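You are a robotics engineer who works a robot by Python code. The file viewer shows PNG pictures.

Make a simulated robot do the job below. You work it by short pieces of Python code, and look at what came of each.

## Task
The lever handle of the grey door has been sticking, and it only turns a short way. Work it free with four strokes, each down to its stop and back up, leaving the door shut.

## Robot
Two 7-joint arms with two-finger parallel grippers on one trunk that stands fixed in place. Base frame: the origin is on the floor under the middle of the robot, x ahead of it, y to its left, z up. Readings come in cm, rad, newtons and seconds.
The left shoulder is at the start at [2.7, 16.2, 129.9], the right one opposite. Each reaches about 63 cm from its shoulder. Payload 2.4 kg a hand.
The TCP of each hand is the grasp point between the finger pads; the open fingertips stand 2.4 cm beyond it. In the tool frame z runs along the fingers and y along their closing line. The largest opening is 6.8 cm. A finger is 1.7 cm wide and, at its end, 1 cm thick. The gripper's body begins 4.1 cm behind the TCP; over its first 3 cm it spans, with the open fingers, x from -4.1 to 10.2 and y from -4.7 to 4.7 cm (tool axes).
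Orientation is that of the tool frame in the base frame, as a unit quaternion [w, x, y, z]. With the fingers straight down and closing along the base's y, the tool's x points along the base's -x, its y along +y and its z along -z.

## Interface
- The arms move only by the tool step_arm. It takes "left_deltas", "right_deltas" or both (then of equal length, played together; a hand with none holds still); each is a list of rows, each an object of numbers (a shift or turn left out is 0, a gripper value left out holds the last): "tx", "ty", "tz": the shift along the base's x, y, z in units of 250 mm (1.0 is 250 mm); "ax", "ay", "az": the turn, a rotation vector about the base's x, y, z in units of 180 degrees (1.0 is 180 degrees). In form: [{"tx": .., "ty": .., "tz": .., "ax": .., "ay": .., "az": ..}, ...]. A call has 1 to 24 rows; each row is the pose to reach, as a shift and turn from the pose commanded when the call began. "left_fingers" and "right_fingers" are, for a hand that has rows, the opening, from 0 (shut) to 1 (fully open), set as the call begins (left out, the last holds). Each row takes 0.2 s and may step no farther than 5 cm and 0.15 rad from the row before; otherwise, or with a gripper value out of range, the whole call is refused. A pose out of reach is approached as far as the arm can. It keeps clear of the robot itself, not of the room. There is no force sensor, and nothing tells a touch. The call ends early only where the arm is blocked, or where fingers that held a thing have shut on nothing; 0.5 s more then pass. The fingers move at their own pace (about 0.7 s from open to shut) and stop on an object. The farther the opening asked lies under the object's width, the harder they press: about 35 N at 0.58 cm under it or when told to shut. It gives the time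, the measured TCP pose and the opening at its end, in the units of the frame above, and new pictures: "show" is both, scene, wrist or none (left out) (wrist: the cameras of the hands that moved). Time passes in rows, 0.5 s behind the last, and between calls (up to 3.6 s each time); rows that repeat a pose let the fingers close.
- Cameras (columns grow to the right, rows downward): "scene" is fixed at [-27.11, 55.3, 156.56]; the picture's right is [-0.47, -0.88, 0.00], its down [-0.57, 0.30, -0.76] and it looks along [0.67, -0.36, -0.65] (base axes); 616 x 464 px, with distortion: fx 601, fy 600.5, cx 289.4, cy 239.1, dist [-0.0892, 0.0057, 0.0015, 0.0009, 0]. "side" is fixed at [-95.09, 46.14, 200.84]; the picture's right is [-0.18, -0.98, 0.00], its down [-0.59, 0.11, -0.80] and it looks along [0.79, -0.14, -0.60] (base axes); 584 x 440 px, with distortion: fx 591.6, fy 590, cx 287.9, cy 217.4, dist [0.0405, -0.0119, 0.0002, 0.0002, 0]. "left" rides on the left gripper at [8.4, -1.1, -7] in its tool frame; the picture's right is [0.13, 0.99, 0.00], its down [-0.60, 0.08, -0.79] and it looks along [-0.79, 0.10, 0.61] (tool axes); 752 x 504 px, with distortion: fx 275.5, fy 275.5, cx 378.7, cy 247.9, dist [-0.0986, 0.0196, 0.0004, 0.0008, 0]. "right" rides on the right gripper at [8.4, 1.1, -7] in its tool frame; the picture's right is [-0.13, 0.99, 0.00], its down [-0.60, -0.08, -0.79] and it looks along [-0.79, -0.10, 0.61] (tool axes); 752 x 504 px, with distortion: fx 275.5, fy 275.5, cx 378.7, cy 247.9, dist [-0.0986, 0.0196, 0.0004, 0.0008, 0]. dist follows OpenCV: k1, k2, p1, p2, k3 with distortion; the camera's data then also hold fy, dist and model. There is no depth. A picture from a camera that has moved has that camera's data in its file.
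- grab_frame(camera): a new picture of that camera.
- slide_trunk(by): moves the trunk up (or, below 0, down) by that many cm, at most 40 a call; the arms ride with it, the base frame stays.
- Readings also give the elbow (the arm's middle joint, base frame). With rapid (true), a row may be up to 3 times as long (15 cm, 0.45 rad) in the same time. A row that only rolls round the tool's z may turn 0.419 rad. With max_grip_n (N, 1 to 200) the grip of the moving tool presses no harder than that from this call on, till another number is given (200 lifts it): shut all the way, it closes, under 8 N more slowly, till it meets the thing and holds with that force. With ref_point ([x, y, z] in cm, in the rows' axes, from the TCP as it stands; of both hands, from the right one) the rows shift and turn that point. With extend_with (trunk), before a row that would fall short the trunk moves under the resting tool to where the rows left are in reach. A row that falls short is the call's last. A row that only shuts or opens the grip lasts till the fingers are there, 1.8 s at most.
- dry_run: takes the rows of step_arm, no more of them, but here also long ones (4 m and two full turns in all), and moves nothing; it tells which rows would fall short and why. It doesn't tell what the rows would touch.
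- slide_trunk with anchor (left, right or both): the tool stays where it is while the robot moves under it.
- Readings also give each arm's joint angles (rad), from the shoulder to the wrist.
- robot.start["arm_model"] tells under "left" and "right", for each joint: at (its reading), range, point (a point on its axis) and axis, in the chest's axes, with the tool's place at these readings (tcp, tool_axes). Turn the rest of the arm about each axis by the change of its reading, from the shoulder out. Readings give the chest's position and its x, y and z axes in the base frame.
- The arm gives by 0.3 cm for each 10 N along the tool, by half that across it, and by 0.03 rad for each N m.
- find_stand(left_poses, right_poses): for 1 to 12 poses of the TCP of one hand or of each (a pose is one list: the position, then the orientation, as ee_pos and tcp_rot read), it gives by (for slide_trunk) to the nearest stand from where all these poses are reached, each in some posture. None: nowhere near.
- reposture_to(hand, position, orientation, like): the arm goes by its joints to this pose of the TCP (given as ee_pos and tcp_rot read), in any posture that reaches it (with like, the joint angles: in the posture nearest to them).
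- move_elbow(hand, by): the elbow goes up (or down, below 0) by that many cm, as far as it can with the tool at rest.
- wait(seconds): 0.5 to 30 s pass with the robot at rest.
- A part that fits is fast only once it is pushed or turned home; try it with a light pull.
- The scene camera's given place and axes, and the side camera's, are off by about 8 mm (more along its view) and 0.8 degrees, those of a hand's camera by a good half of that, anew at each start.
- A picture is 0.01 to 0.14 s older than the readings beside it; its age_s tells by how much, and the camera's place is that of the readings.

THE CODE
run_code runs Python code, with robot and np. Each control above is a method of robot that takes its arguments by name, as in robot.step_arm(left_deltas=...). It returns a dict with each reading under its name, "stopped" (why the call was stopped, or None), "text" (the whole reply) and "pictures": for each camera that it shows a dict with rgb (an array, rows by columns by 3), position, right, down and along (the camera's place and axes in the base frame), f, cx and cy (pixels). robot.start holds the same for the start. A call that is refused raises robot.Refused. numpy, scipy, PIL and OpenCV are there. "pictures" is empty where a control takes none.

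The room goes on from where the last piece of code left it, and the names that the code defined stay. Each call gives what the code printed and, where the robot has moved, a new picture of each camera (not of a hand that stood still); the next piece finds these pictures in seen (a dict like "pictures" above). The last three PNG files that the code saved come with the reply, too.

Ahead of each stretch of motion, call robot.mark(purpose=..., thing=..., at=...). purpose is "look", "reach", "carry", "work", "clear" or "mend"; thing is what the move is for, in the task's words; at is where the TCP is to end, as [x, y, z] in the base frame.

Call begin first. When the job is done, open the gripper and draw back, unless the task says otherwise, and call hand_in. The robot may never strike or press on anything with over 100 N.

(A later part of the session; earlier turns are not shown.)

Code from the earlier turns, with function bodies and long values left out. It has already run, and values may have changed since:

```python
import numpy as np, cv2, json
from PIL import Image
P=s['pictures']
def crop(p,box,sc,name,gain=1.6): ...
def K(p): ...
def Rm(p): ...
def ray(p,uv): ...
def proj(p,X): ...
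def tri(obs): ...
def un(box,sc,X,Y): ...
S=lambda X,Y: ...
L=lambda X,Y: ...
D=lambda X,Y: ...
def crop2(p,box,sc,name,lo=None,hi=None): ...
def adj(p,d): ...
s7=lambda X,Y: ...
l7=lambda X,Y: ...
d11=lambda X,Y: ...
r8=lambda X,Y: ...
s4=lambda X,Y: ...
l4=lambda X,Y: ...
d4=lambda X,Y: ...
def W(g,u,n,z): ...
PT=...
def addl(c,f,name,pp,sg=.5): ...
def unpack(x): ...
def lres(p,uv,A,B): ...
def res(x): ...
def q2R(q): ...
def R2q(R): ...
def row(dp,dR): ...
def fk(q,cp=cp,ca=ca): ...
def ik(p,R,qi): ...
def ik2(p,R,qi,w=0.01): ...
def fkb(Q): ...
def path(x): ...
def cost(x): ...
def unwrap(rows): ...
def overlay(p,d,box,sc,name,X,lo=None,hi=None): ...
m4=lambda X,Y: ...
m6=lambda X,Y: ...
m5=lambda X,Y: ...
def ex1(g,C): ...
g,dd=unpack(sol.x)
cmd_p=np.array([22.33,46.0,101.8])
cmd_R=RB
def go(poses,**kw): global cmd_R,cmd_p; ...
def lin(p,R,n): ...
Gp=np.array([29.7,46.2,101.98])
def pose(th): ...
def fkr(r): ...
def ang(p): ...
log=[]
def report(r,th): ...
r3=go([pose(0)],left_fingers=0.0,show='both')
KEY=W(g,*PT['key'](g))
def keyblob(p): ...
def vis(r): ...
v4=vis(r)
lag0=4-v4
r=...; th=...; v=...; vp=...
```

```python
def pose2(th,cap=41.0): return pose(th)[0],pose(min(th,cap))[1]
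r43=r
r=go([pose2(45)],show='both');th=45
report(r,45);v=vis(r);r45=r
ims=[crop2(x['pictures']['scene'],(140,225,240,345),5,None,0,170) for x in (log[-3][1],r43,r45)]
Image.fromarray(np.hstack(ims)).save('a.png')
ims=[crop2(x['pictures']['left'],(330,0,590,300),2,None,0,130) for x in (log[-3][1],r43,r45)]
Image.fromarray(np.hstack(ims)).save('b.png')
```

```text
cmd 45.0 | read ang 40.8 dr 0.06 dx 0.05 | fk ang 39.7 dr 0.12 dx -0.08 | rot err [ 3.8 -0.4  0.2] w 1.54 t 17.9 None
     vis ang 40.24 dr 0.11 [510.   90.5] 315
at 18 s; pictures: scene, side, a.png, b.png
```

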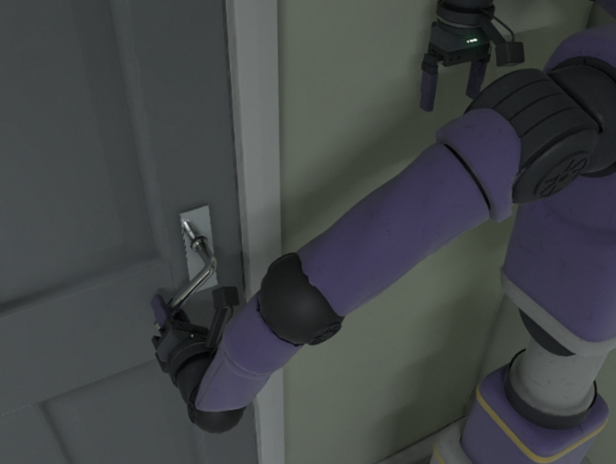

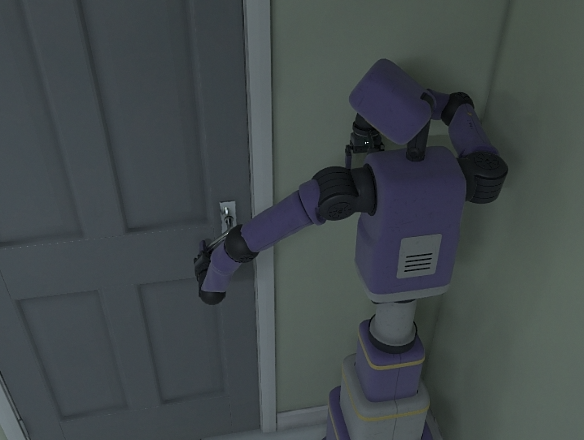

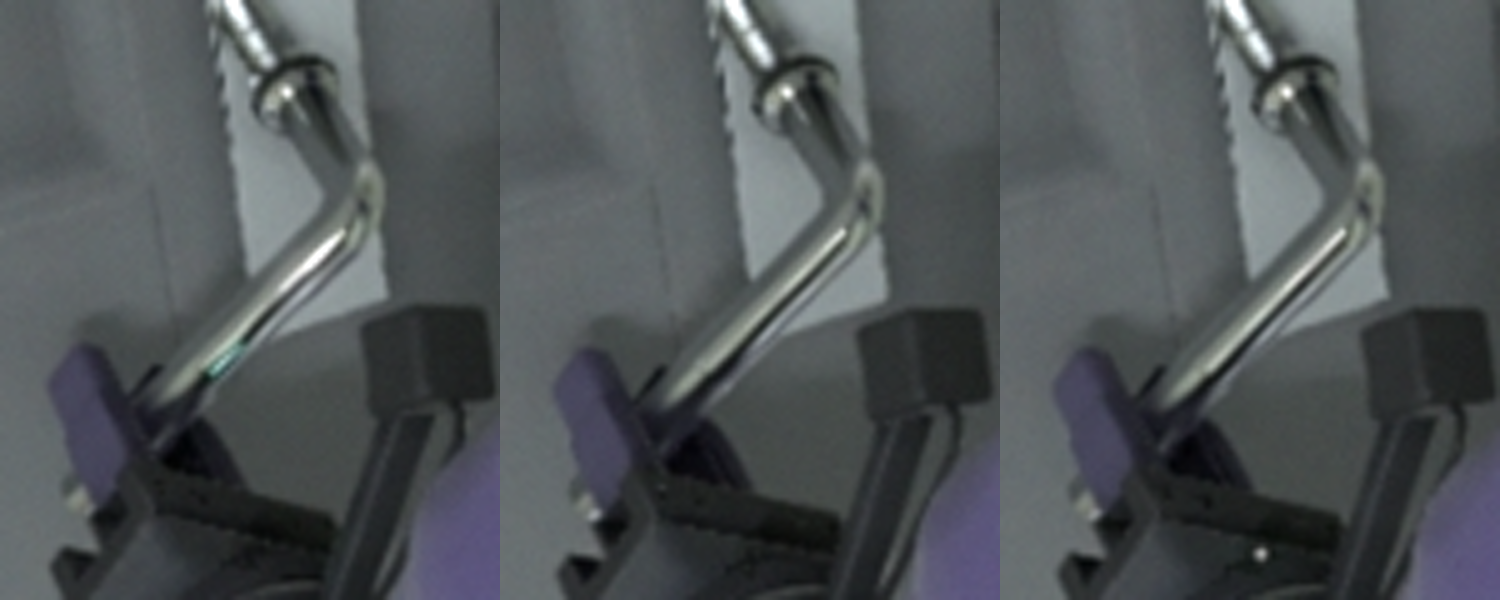

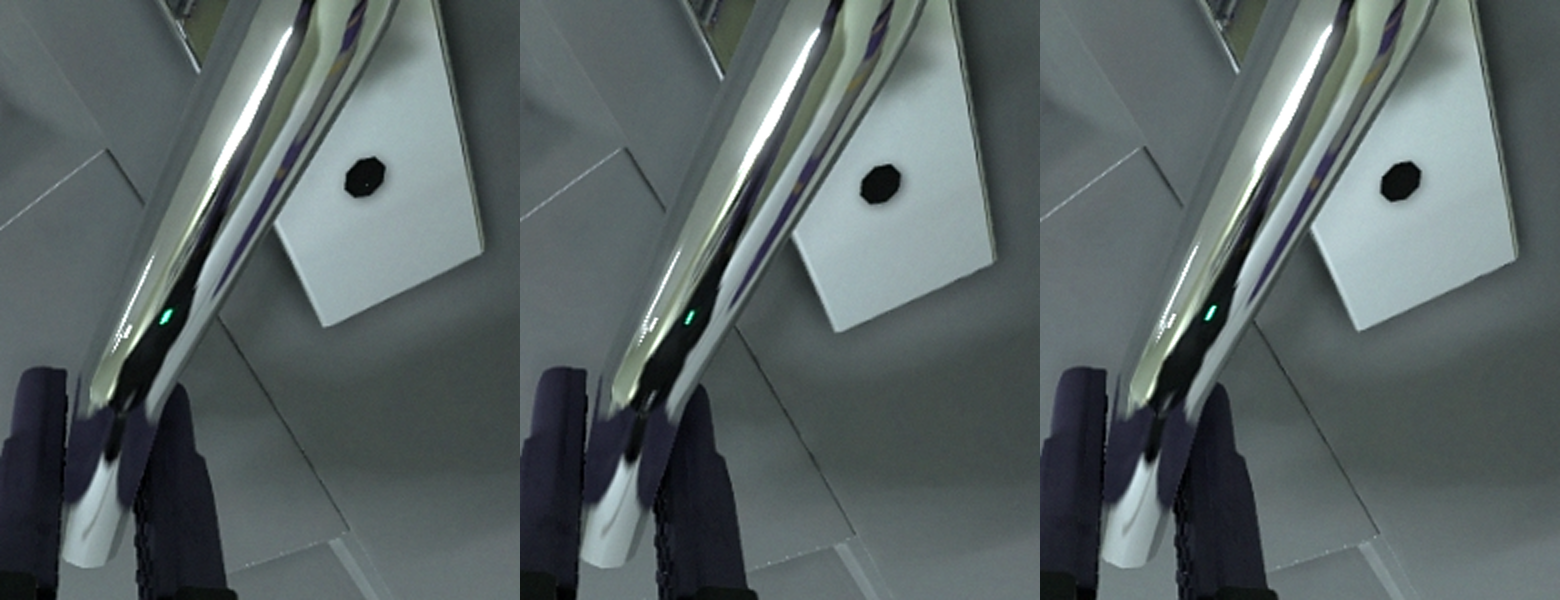

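```python
def arc(a,b,n=8):
    return [pose2(a+(b-a)*(1-np.cos(np.pi*t))/2) for t in np.linspace(0,1,n+1)[1:]]
robot.mark(purpose='work',thing='lever handle of the grey door',at=pose(0)[0].round(1).tolist())
r=go(arc(45,-0.4,9),show='both');th=-0.4;report(r,th);up1=r
ims=[crop2(x['pictures']['scene'],(115,200,255,320),4,None,0,170) for x in (r3,up1)]
ims.insert(0,crop2(P['scene'],(115,200,255,320),4,None,0,170))
Image.fromarray(np.hstack(ims)).save('a.png')
ims=[crop2(x['pictures']['left'],(330,0,730,300),2,None,0,130) for x in (r3,up1)]
Image.fromarray(np.hstack(ims)).save('b.png')
```

```text
cmd -0.4 | read ang 0.3 dr 0.03 dx 0.11 | fk ang -0.5 dr 0.12 dx -0.07 | rot err [-0.9  0.2  0.1] w 1.54 t 20.0 None
at 20 s; pictures: scene, left, side, a.png, b.png
```

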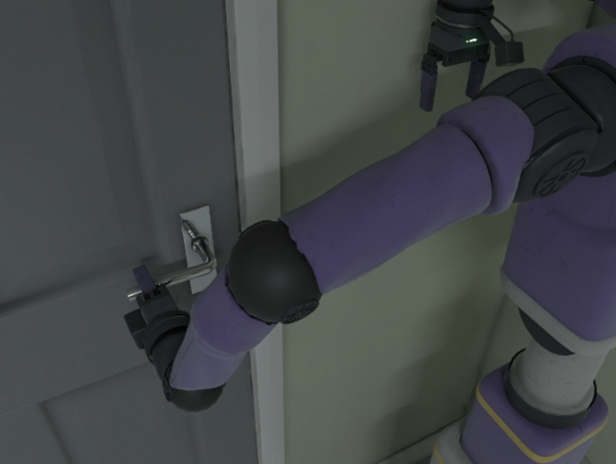

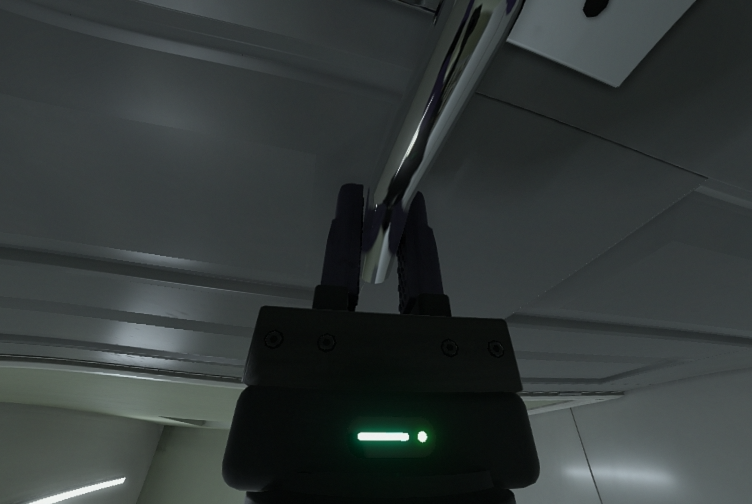

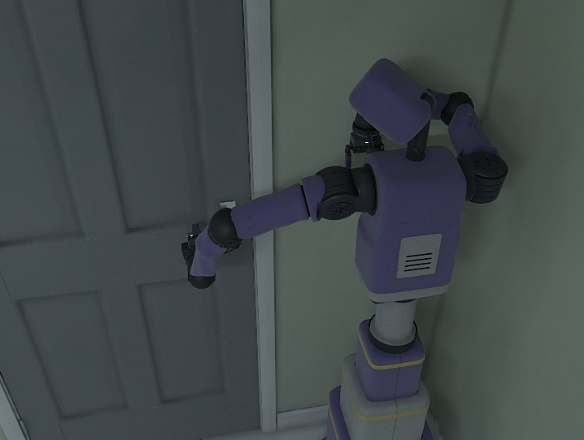

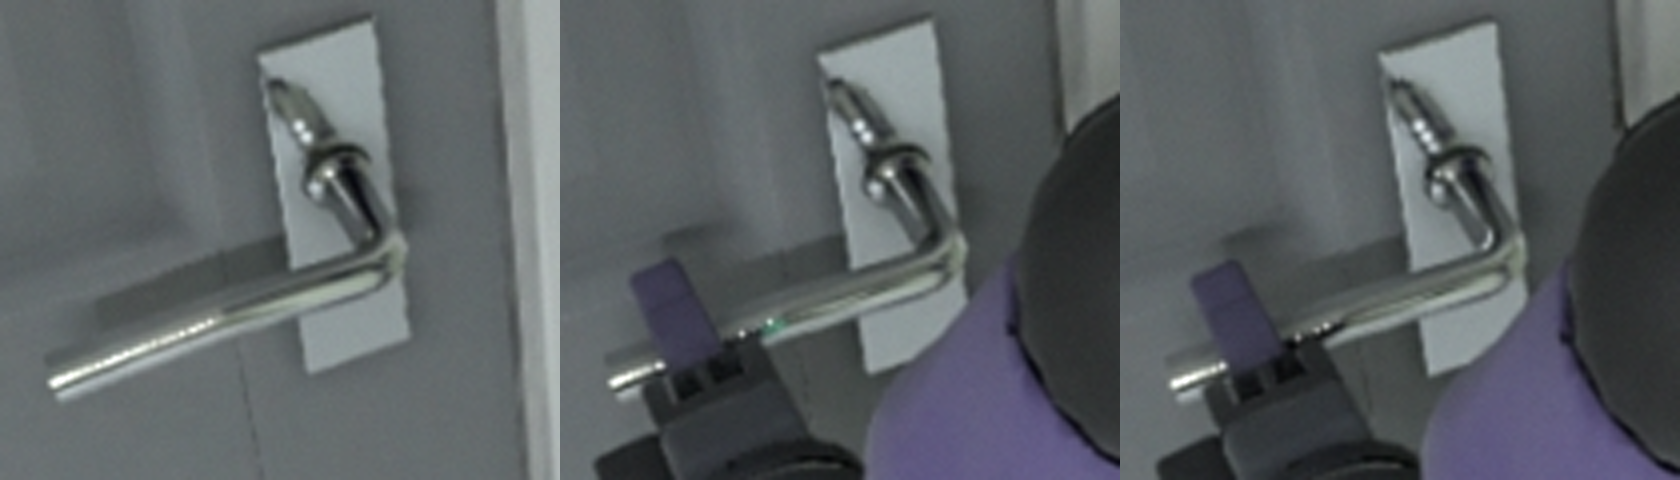

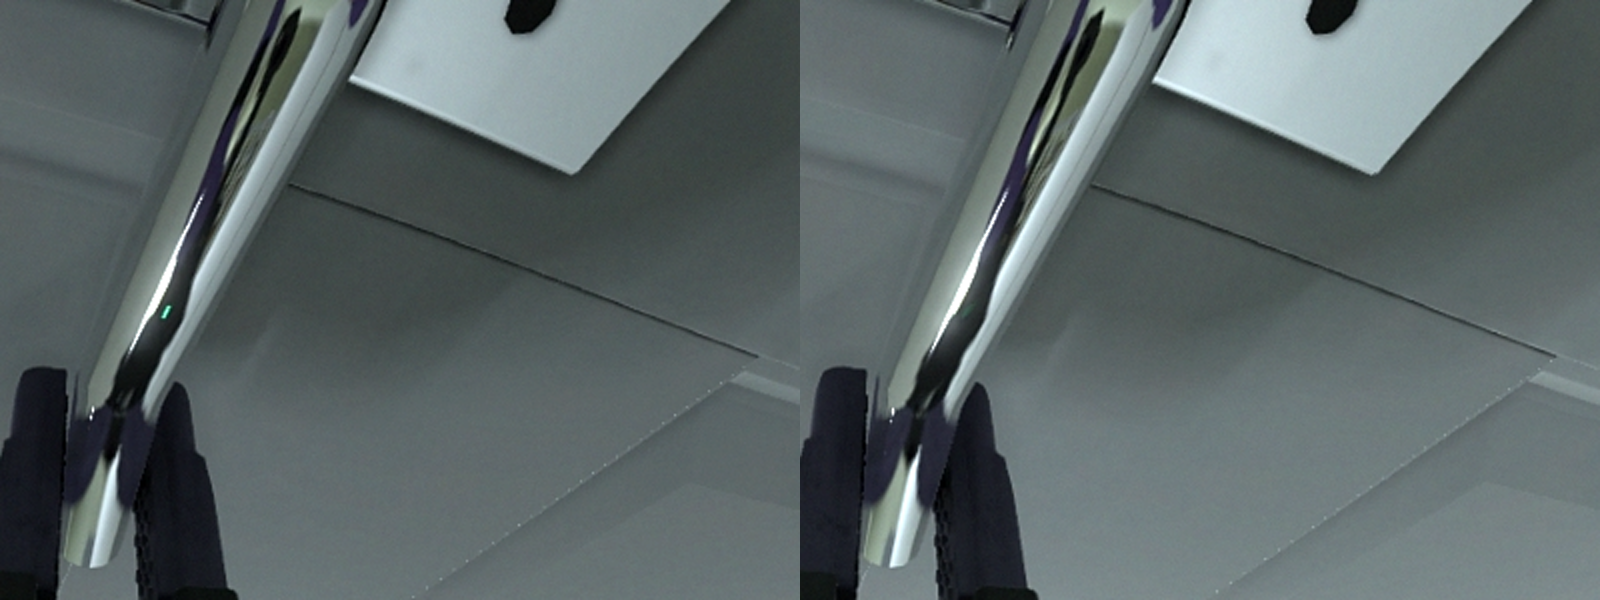

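```python
def doorshift(p,box=(172,198,218,218)):
    x0,y0,x1,y1=box
    a=P['scene']['rgb'].astype(np.float32).mean(2);b=p['rgb'].astype(np.float32).mean(2)
    M=np.array([[1,0,x0],[0,1,y0]],np.float32)
    cc,M=cv2.findTransformECC(a[y0:y1,x0:x1].copy(),b,M,cv2.MOTION_TRANSLATION,(3,100,1e-6),None,1)
    return (M[:,2]-[x0,y0]).round(2),round(cc,3)
print([ (t,doorshift(x['pictures']['scene'])[0].tolist()) for t,x in log])
bias=np.array([0.08,0,0])
def arc(a,b,n=8):
    return [(lambda p:(p[0]+bias,p[1]))(pose2(a+(b-a)*(1-np.cos(np.pi*t))/2)) for t in np.linspace(0,1,n+1)[1:]]
def stroke():
    global th
    robot.mark(purpose='work',thing='lever handle of the grey door',at=pose(40.5)[0].round(1).tolist())
    r=go(arc(th,43.5,9),show='both');th=43.5;a,_=report(r,th);v=vis(r);print('door',doorshift(r['pictures']['scene']))
    if r['stopped'] or not(39.4<v<41): print('check');return False
    robot.mark(purpose='work',thing='lever handle of the grey door',at=pose(0)[0].round(1).tolist())
    r=go(arc(th,-0.3,9),show='both');th=-0.3;a,_=report(r,th);print('door',doorshift(r['pictures']['scene']),'tip',doorshift(r['pictures']['scene'],(120,284,138,304)))
    return not r['stopped'] and abs(a)<1.5
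print(stroke())
```

```text
[(0, [-0.04, -0.05]), (4, [0.09, -0.09]), (8, [0.07, -0.02]), (12, [0.13, -0.07]), (16, [0.14, -0.09]), (19, [0.03, -0.07]), (22, [0.16, 0.12]), (25, [0.05, -0.04]), (28, [0.02, -0.02]), (31, [0.06, -0.05]), (34, [0.05, -0.04]), (37, [0.12, -0.08]), (40, [0.12, -0.08]), (43, [0.12, 0.13]), (45, [0.06, 0.02]), (-0.4, [0.35, 0.25])]
cmd 43.5 | read ang 40.8 dr 0.05 dx 0.17 | fk ang 40.3 dr 0.20 dx -0.07 | rot err [ 2.5 -0.1 -0.2] w 1.54 t 22.0 None
     vis ang 40.30 dr 0.10 [508.7  89.7] 311
door (array([ 0.09, -0.09]), 0.995)
cmd -0.3 | read ang 0.0 dr -0.16 dx 0.12 | fk ang -0.1 dr 0.07 dx -0.18 | rot err [-0.6  0.2  0.2] w 1.54 t 24.1 None
door (array([-0.05, -0.08]), 0.995) tip (array([-0.75,  0.19]), 0.905)
True
at 24 s; pictures: scene, side
```

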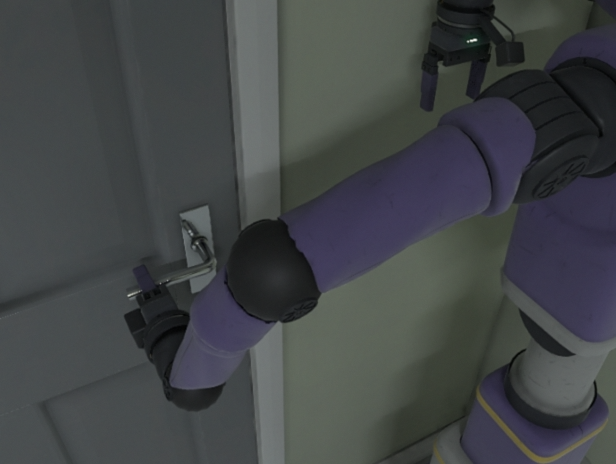

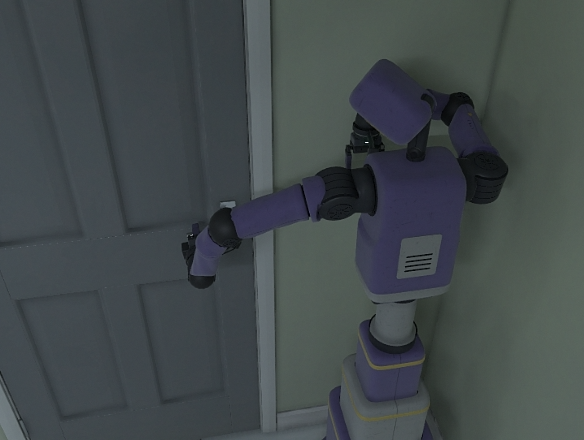

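```python
ok=stroke();print('stroke 3',ok)
if ok: ok=stroke();print('stroke 4',ok)
ims=[crop2(x['pictures']['scene'],(115,195,255,345),3,None,0,170) for t,x in log[-8:]]
Image.fromarray(np.vstack([np.hstack(ims[0::2]),np.hstack(ims[1::2])])).save('a.png')
```

```text
cmd 43.5 | read ang 41.2 dr 0.08 dx 0.06 | fk ang 39.7 dr 0.08 dx -0.10 | rot err [ 2.7 -0.1 -0. ] w 1.54 t 26.3 None
     vis ang 40.04 dr 0.12 [508.3  90. ] 315
door (array([ 0.09, -0.07]), 0.995)
cmd -0.3 | read ang -0.2 dr -0.08 dx 0.15 | fk ang -0.3 dr 0.04 dx -0.12 | rot err [-0.6  0.3  0. ] w 1.54 t 28.5 None
door (array([-0.05, -0.06]), 0.995) tip (array([-0.86,  0.27]), 0.883)
stroke 3 True
cmd 43.5 | read ang 41.3 dr -0.00 dx 0.11 | fk ang 40.1 dr 0.06 dx -0.10 | rot err [ 2.6 -0.1 -0.3] w 1.54 t 30.5 None
     vis ang 40.16 dr 0.06 [508.2  90.3] 312
door (array([ 0.08, -0.09]), 0.994)
cmd -0.3 | read ang 0.5 dr -0.15 dx 0.17 | fk ang -0.5 dr 0.09 dx -0.10 | rot err [-0.7  0.1  0.2] w 1.54 t 32.6 None
door (array([-0.03, -0.08]), 0.995) tip (array([-0.84,  0.26]), 0.89)
stroke 4 True
at 33 s; pictures: scene, side, a.png
```

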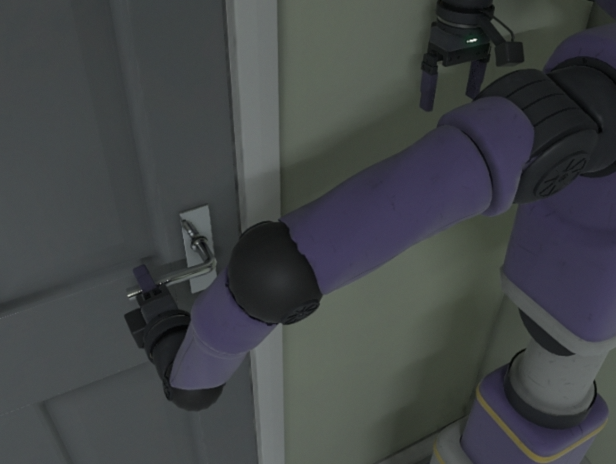

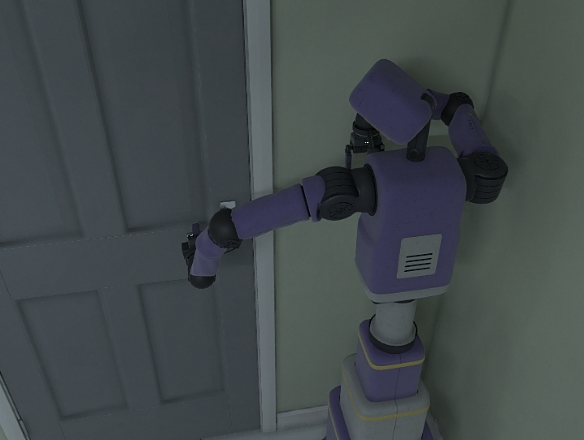

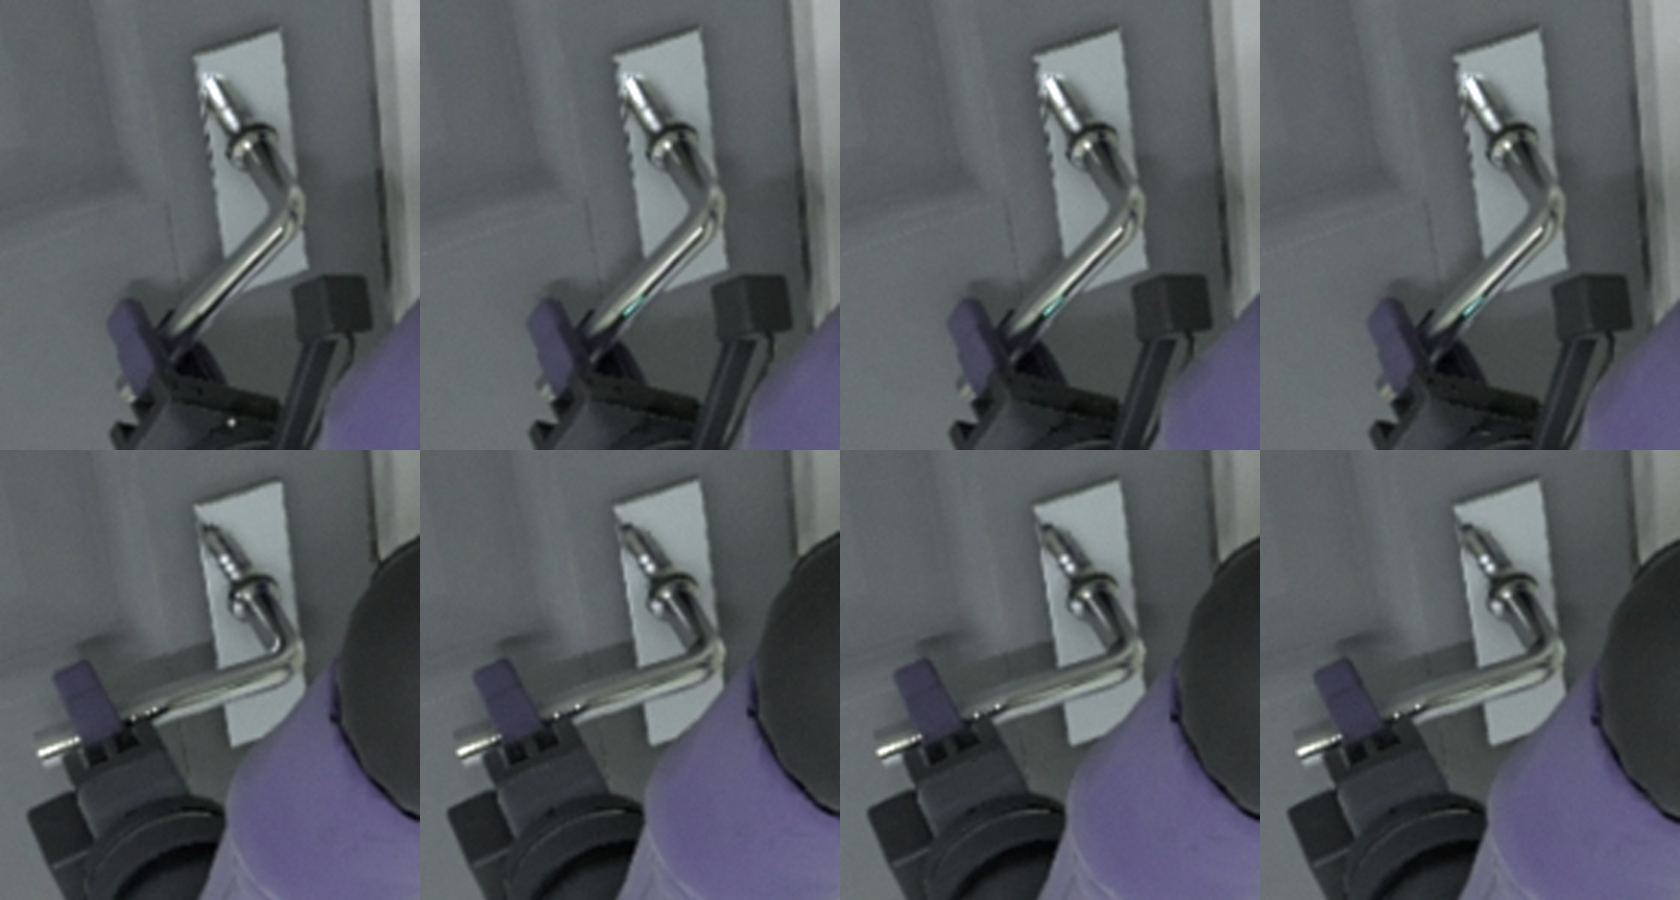

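```python
end=cmd_p+np.array([-13,0,1.0])
poses=[(cmd_p.copy(),cmd_R)]*2+[(cmd_p+(end-cmd_p)*(1-np.cos(np.pi*t))/2,cmd_R) for t in np.linspace(0,1,8)[1:]]
d=robot.dry_run(left_deltas=[row(p-cmd_p,R*cmd_R.inv()) for p,R in poses])['text'];print(d)
if d.startswith('every'):
    robot.mark(purpose='clear',thing='lever handle of the grey door',at=end.round(1).tolist())
    r=go(poses,left_fingers=1.0,show='both');print(r['text'])
    print('door',doorshift(r['pictures']['scene']),'tip',doorshift(r['pictures']['scene'],(120,280,150,304)))
    Image.fromarray(np.hstack([crop2(p,(115,195,265,320),5,None,0,170) for p in (P['scene'],r['pictures']['scene'])])).save('a.png')
```

```text
every row is in reach
time: 36.0
left_ee_pos: [16.65, 46.14, 103.22]
left_tcp_rot: [-0.468, 0.531, -0.466, 0.531]
left_gripper_width: 6.79
left_joint angles: [-0.045, 1.457, -1.614, 1.297, -1.546, -1.686, -1.285]
left_elbow: [2.07, 39.68, 124.74]
right_ee_pos: [27.6, 2.46, 120.69]
right_tcp_rot: [-0.002, 0.0, 1.0, 0.0]
right_gripper_width: 6.77
right_joint angles: [1.758, 0.257, -1.426, 1.866, -1.367, 1.698, -1.508]
right_elbow: [25.99, -19.98, 133.94]
left joints allow a turn about the tool's z of: [1.571, -4.189]
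trunk travel left (down, up): [-51.2, 33.8]
chest position: [1.08, 0.28, 129.83]
chest axes: [[0.9996, -0.0001, -0.0298], [0.0, 1.0, -0.0027], [0.0298, 0.0027, 0.9996]]
door (array([-0.05, -0.05]), 0.996) tip (array([-0.03, -0.01]), 0.998)
at 36 s; pictures: scene, left, side, a.png
```

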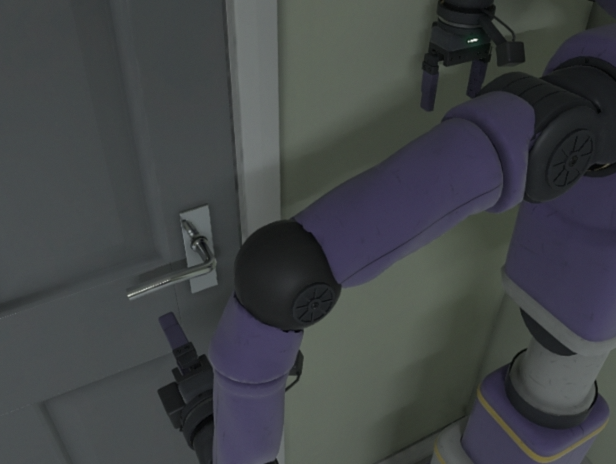

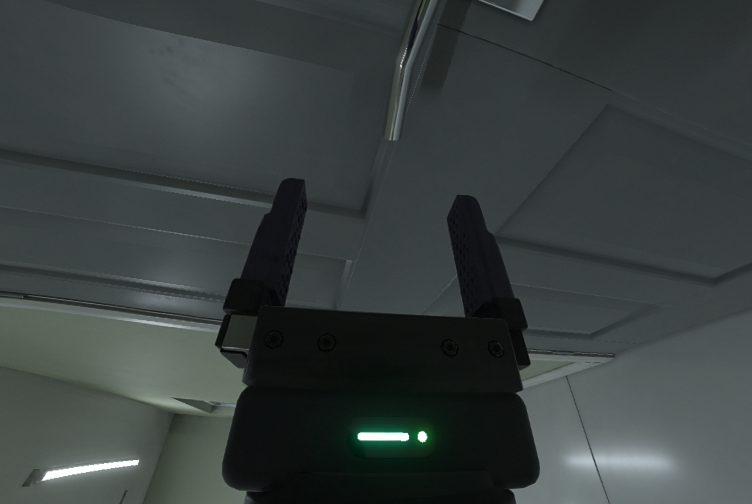

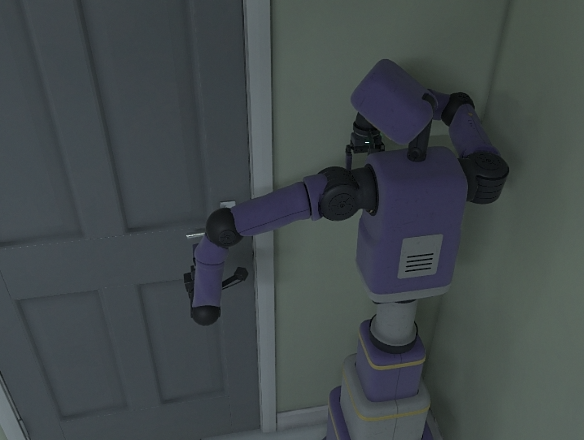

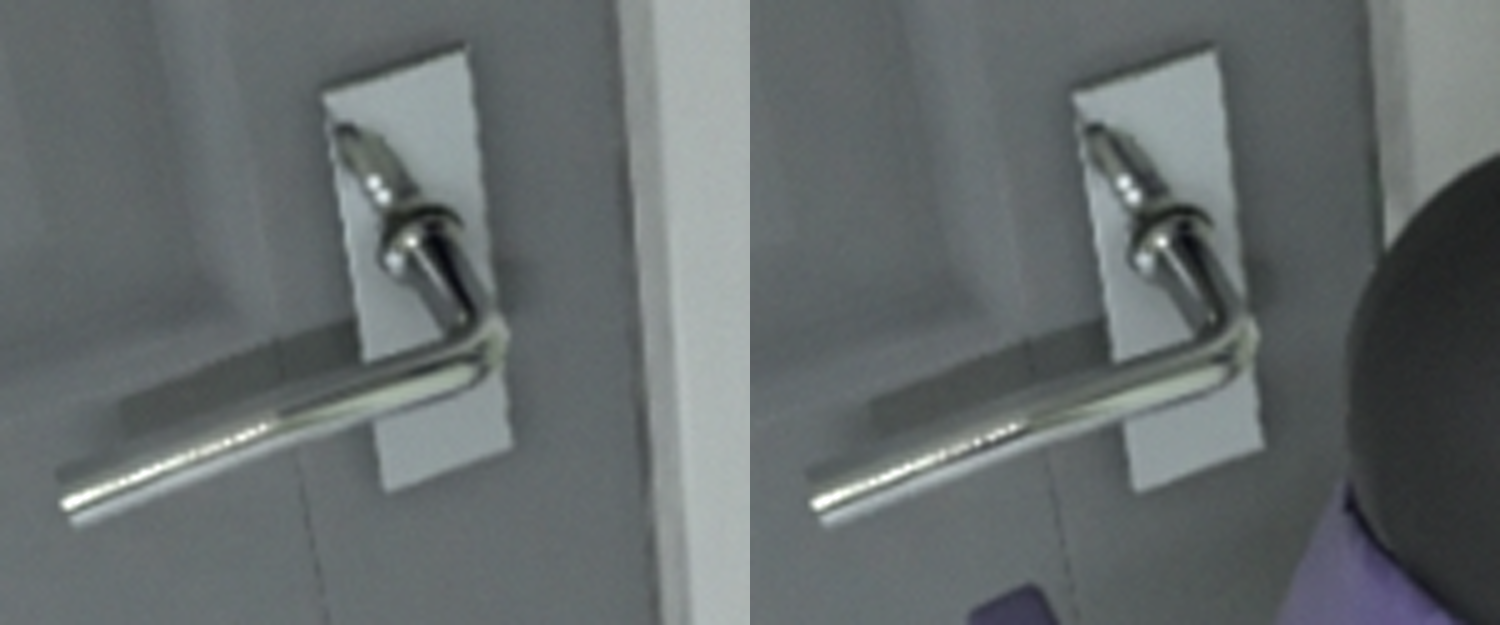

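Request:
hand_in()

```text
Handed in.
```

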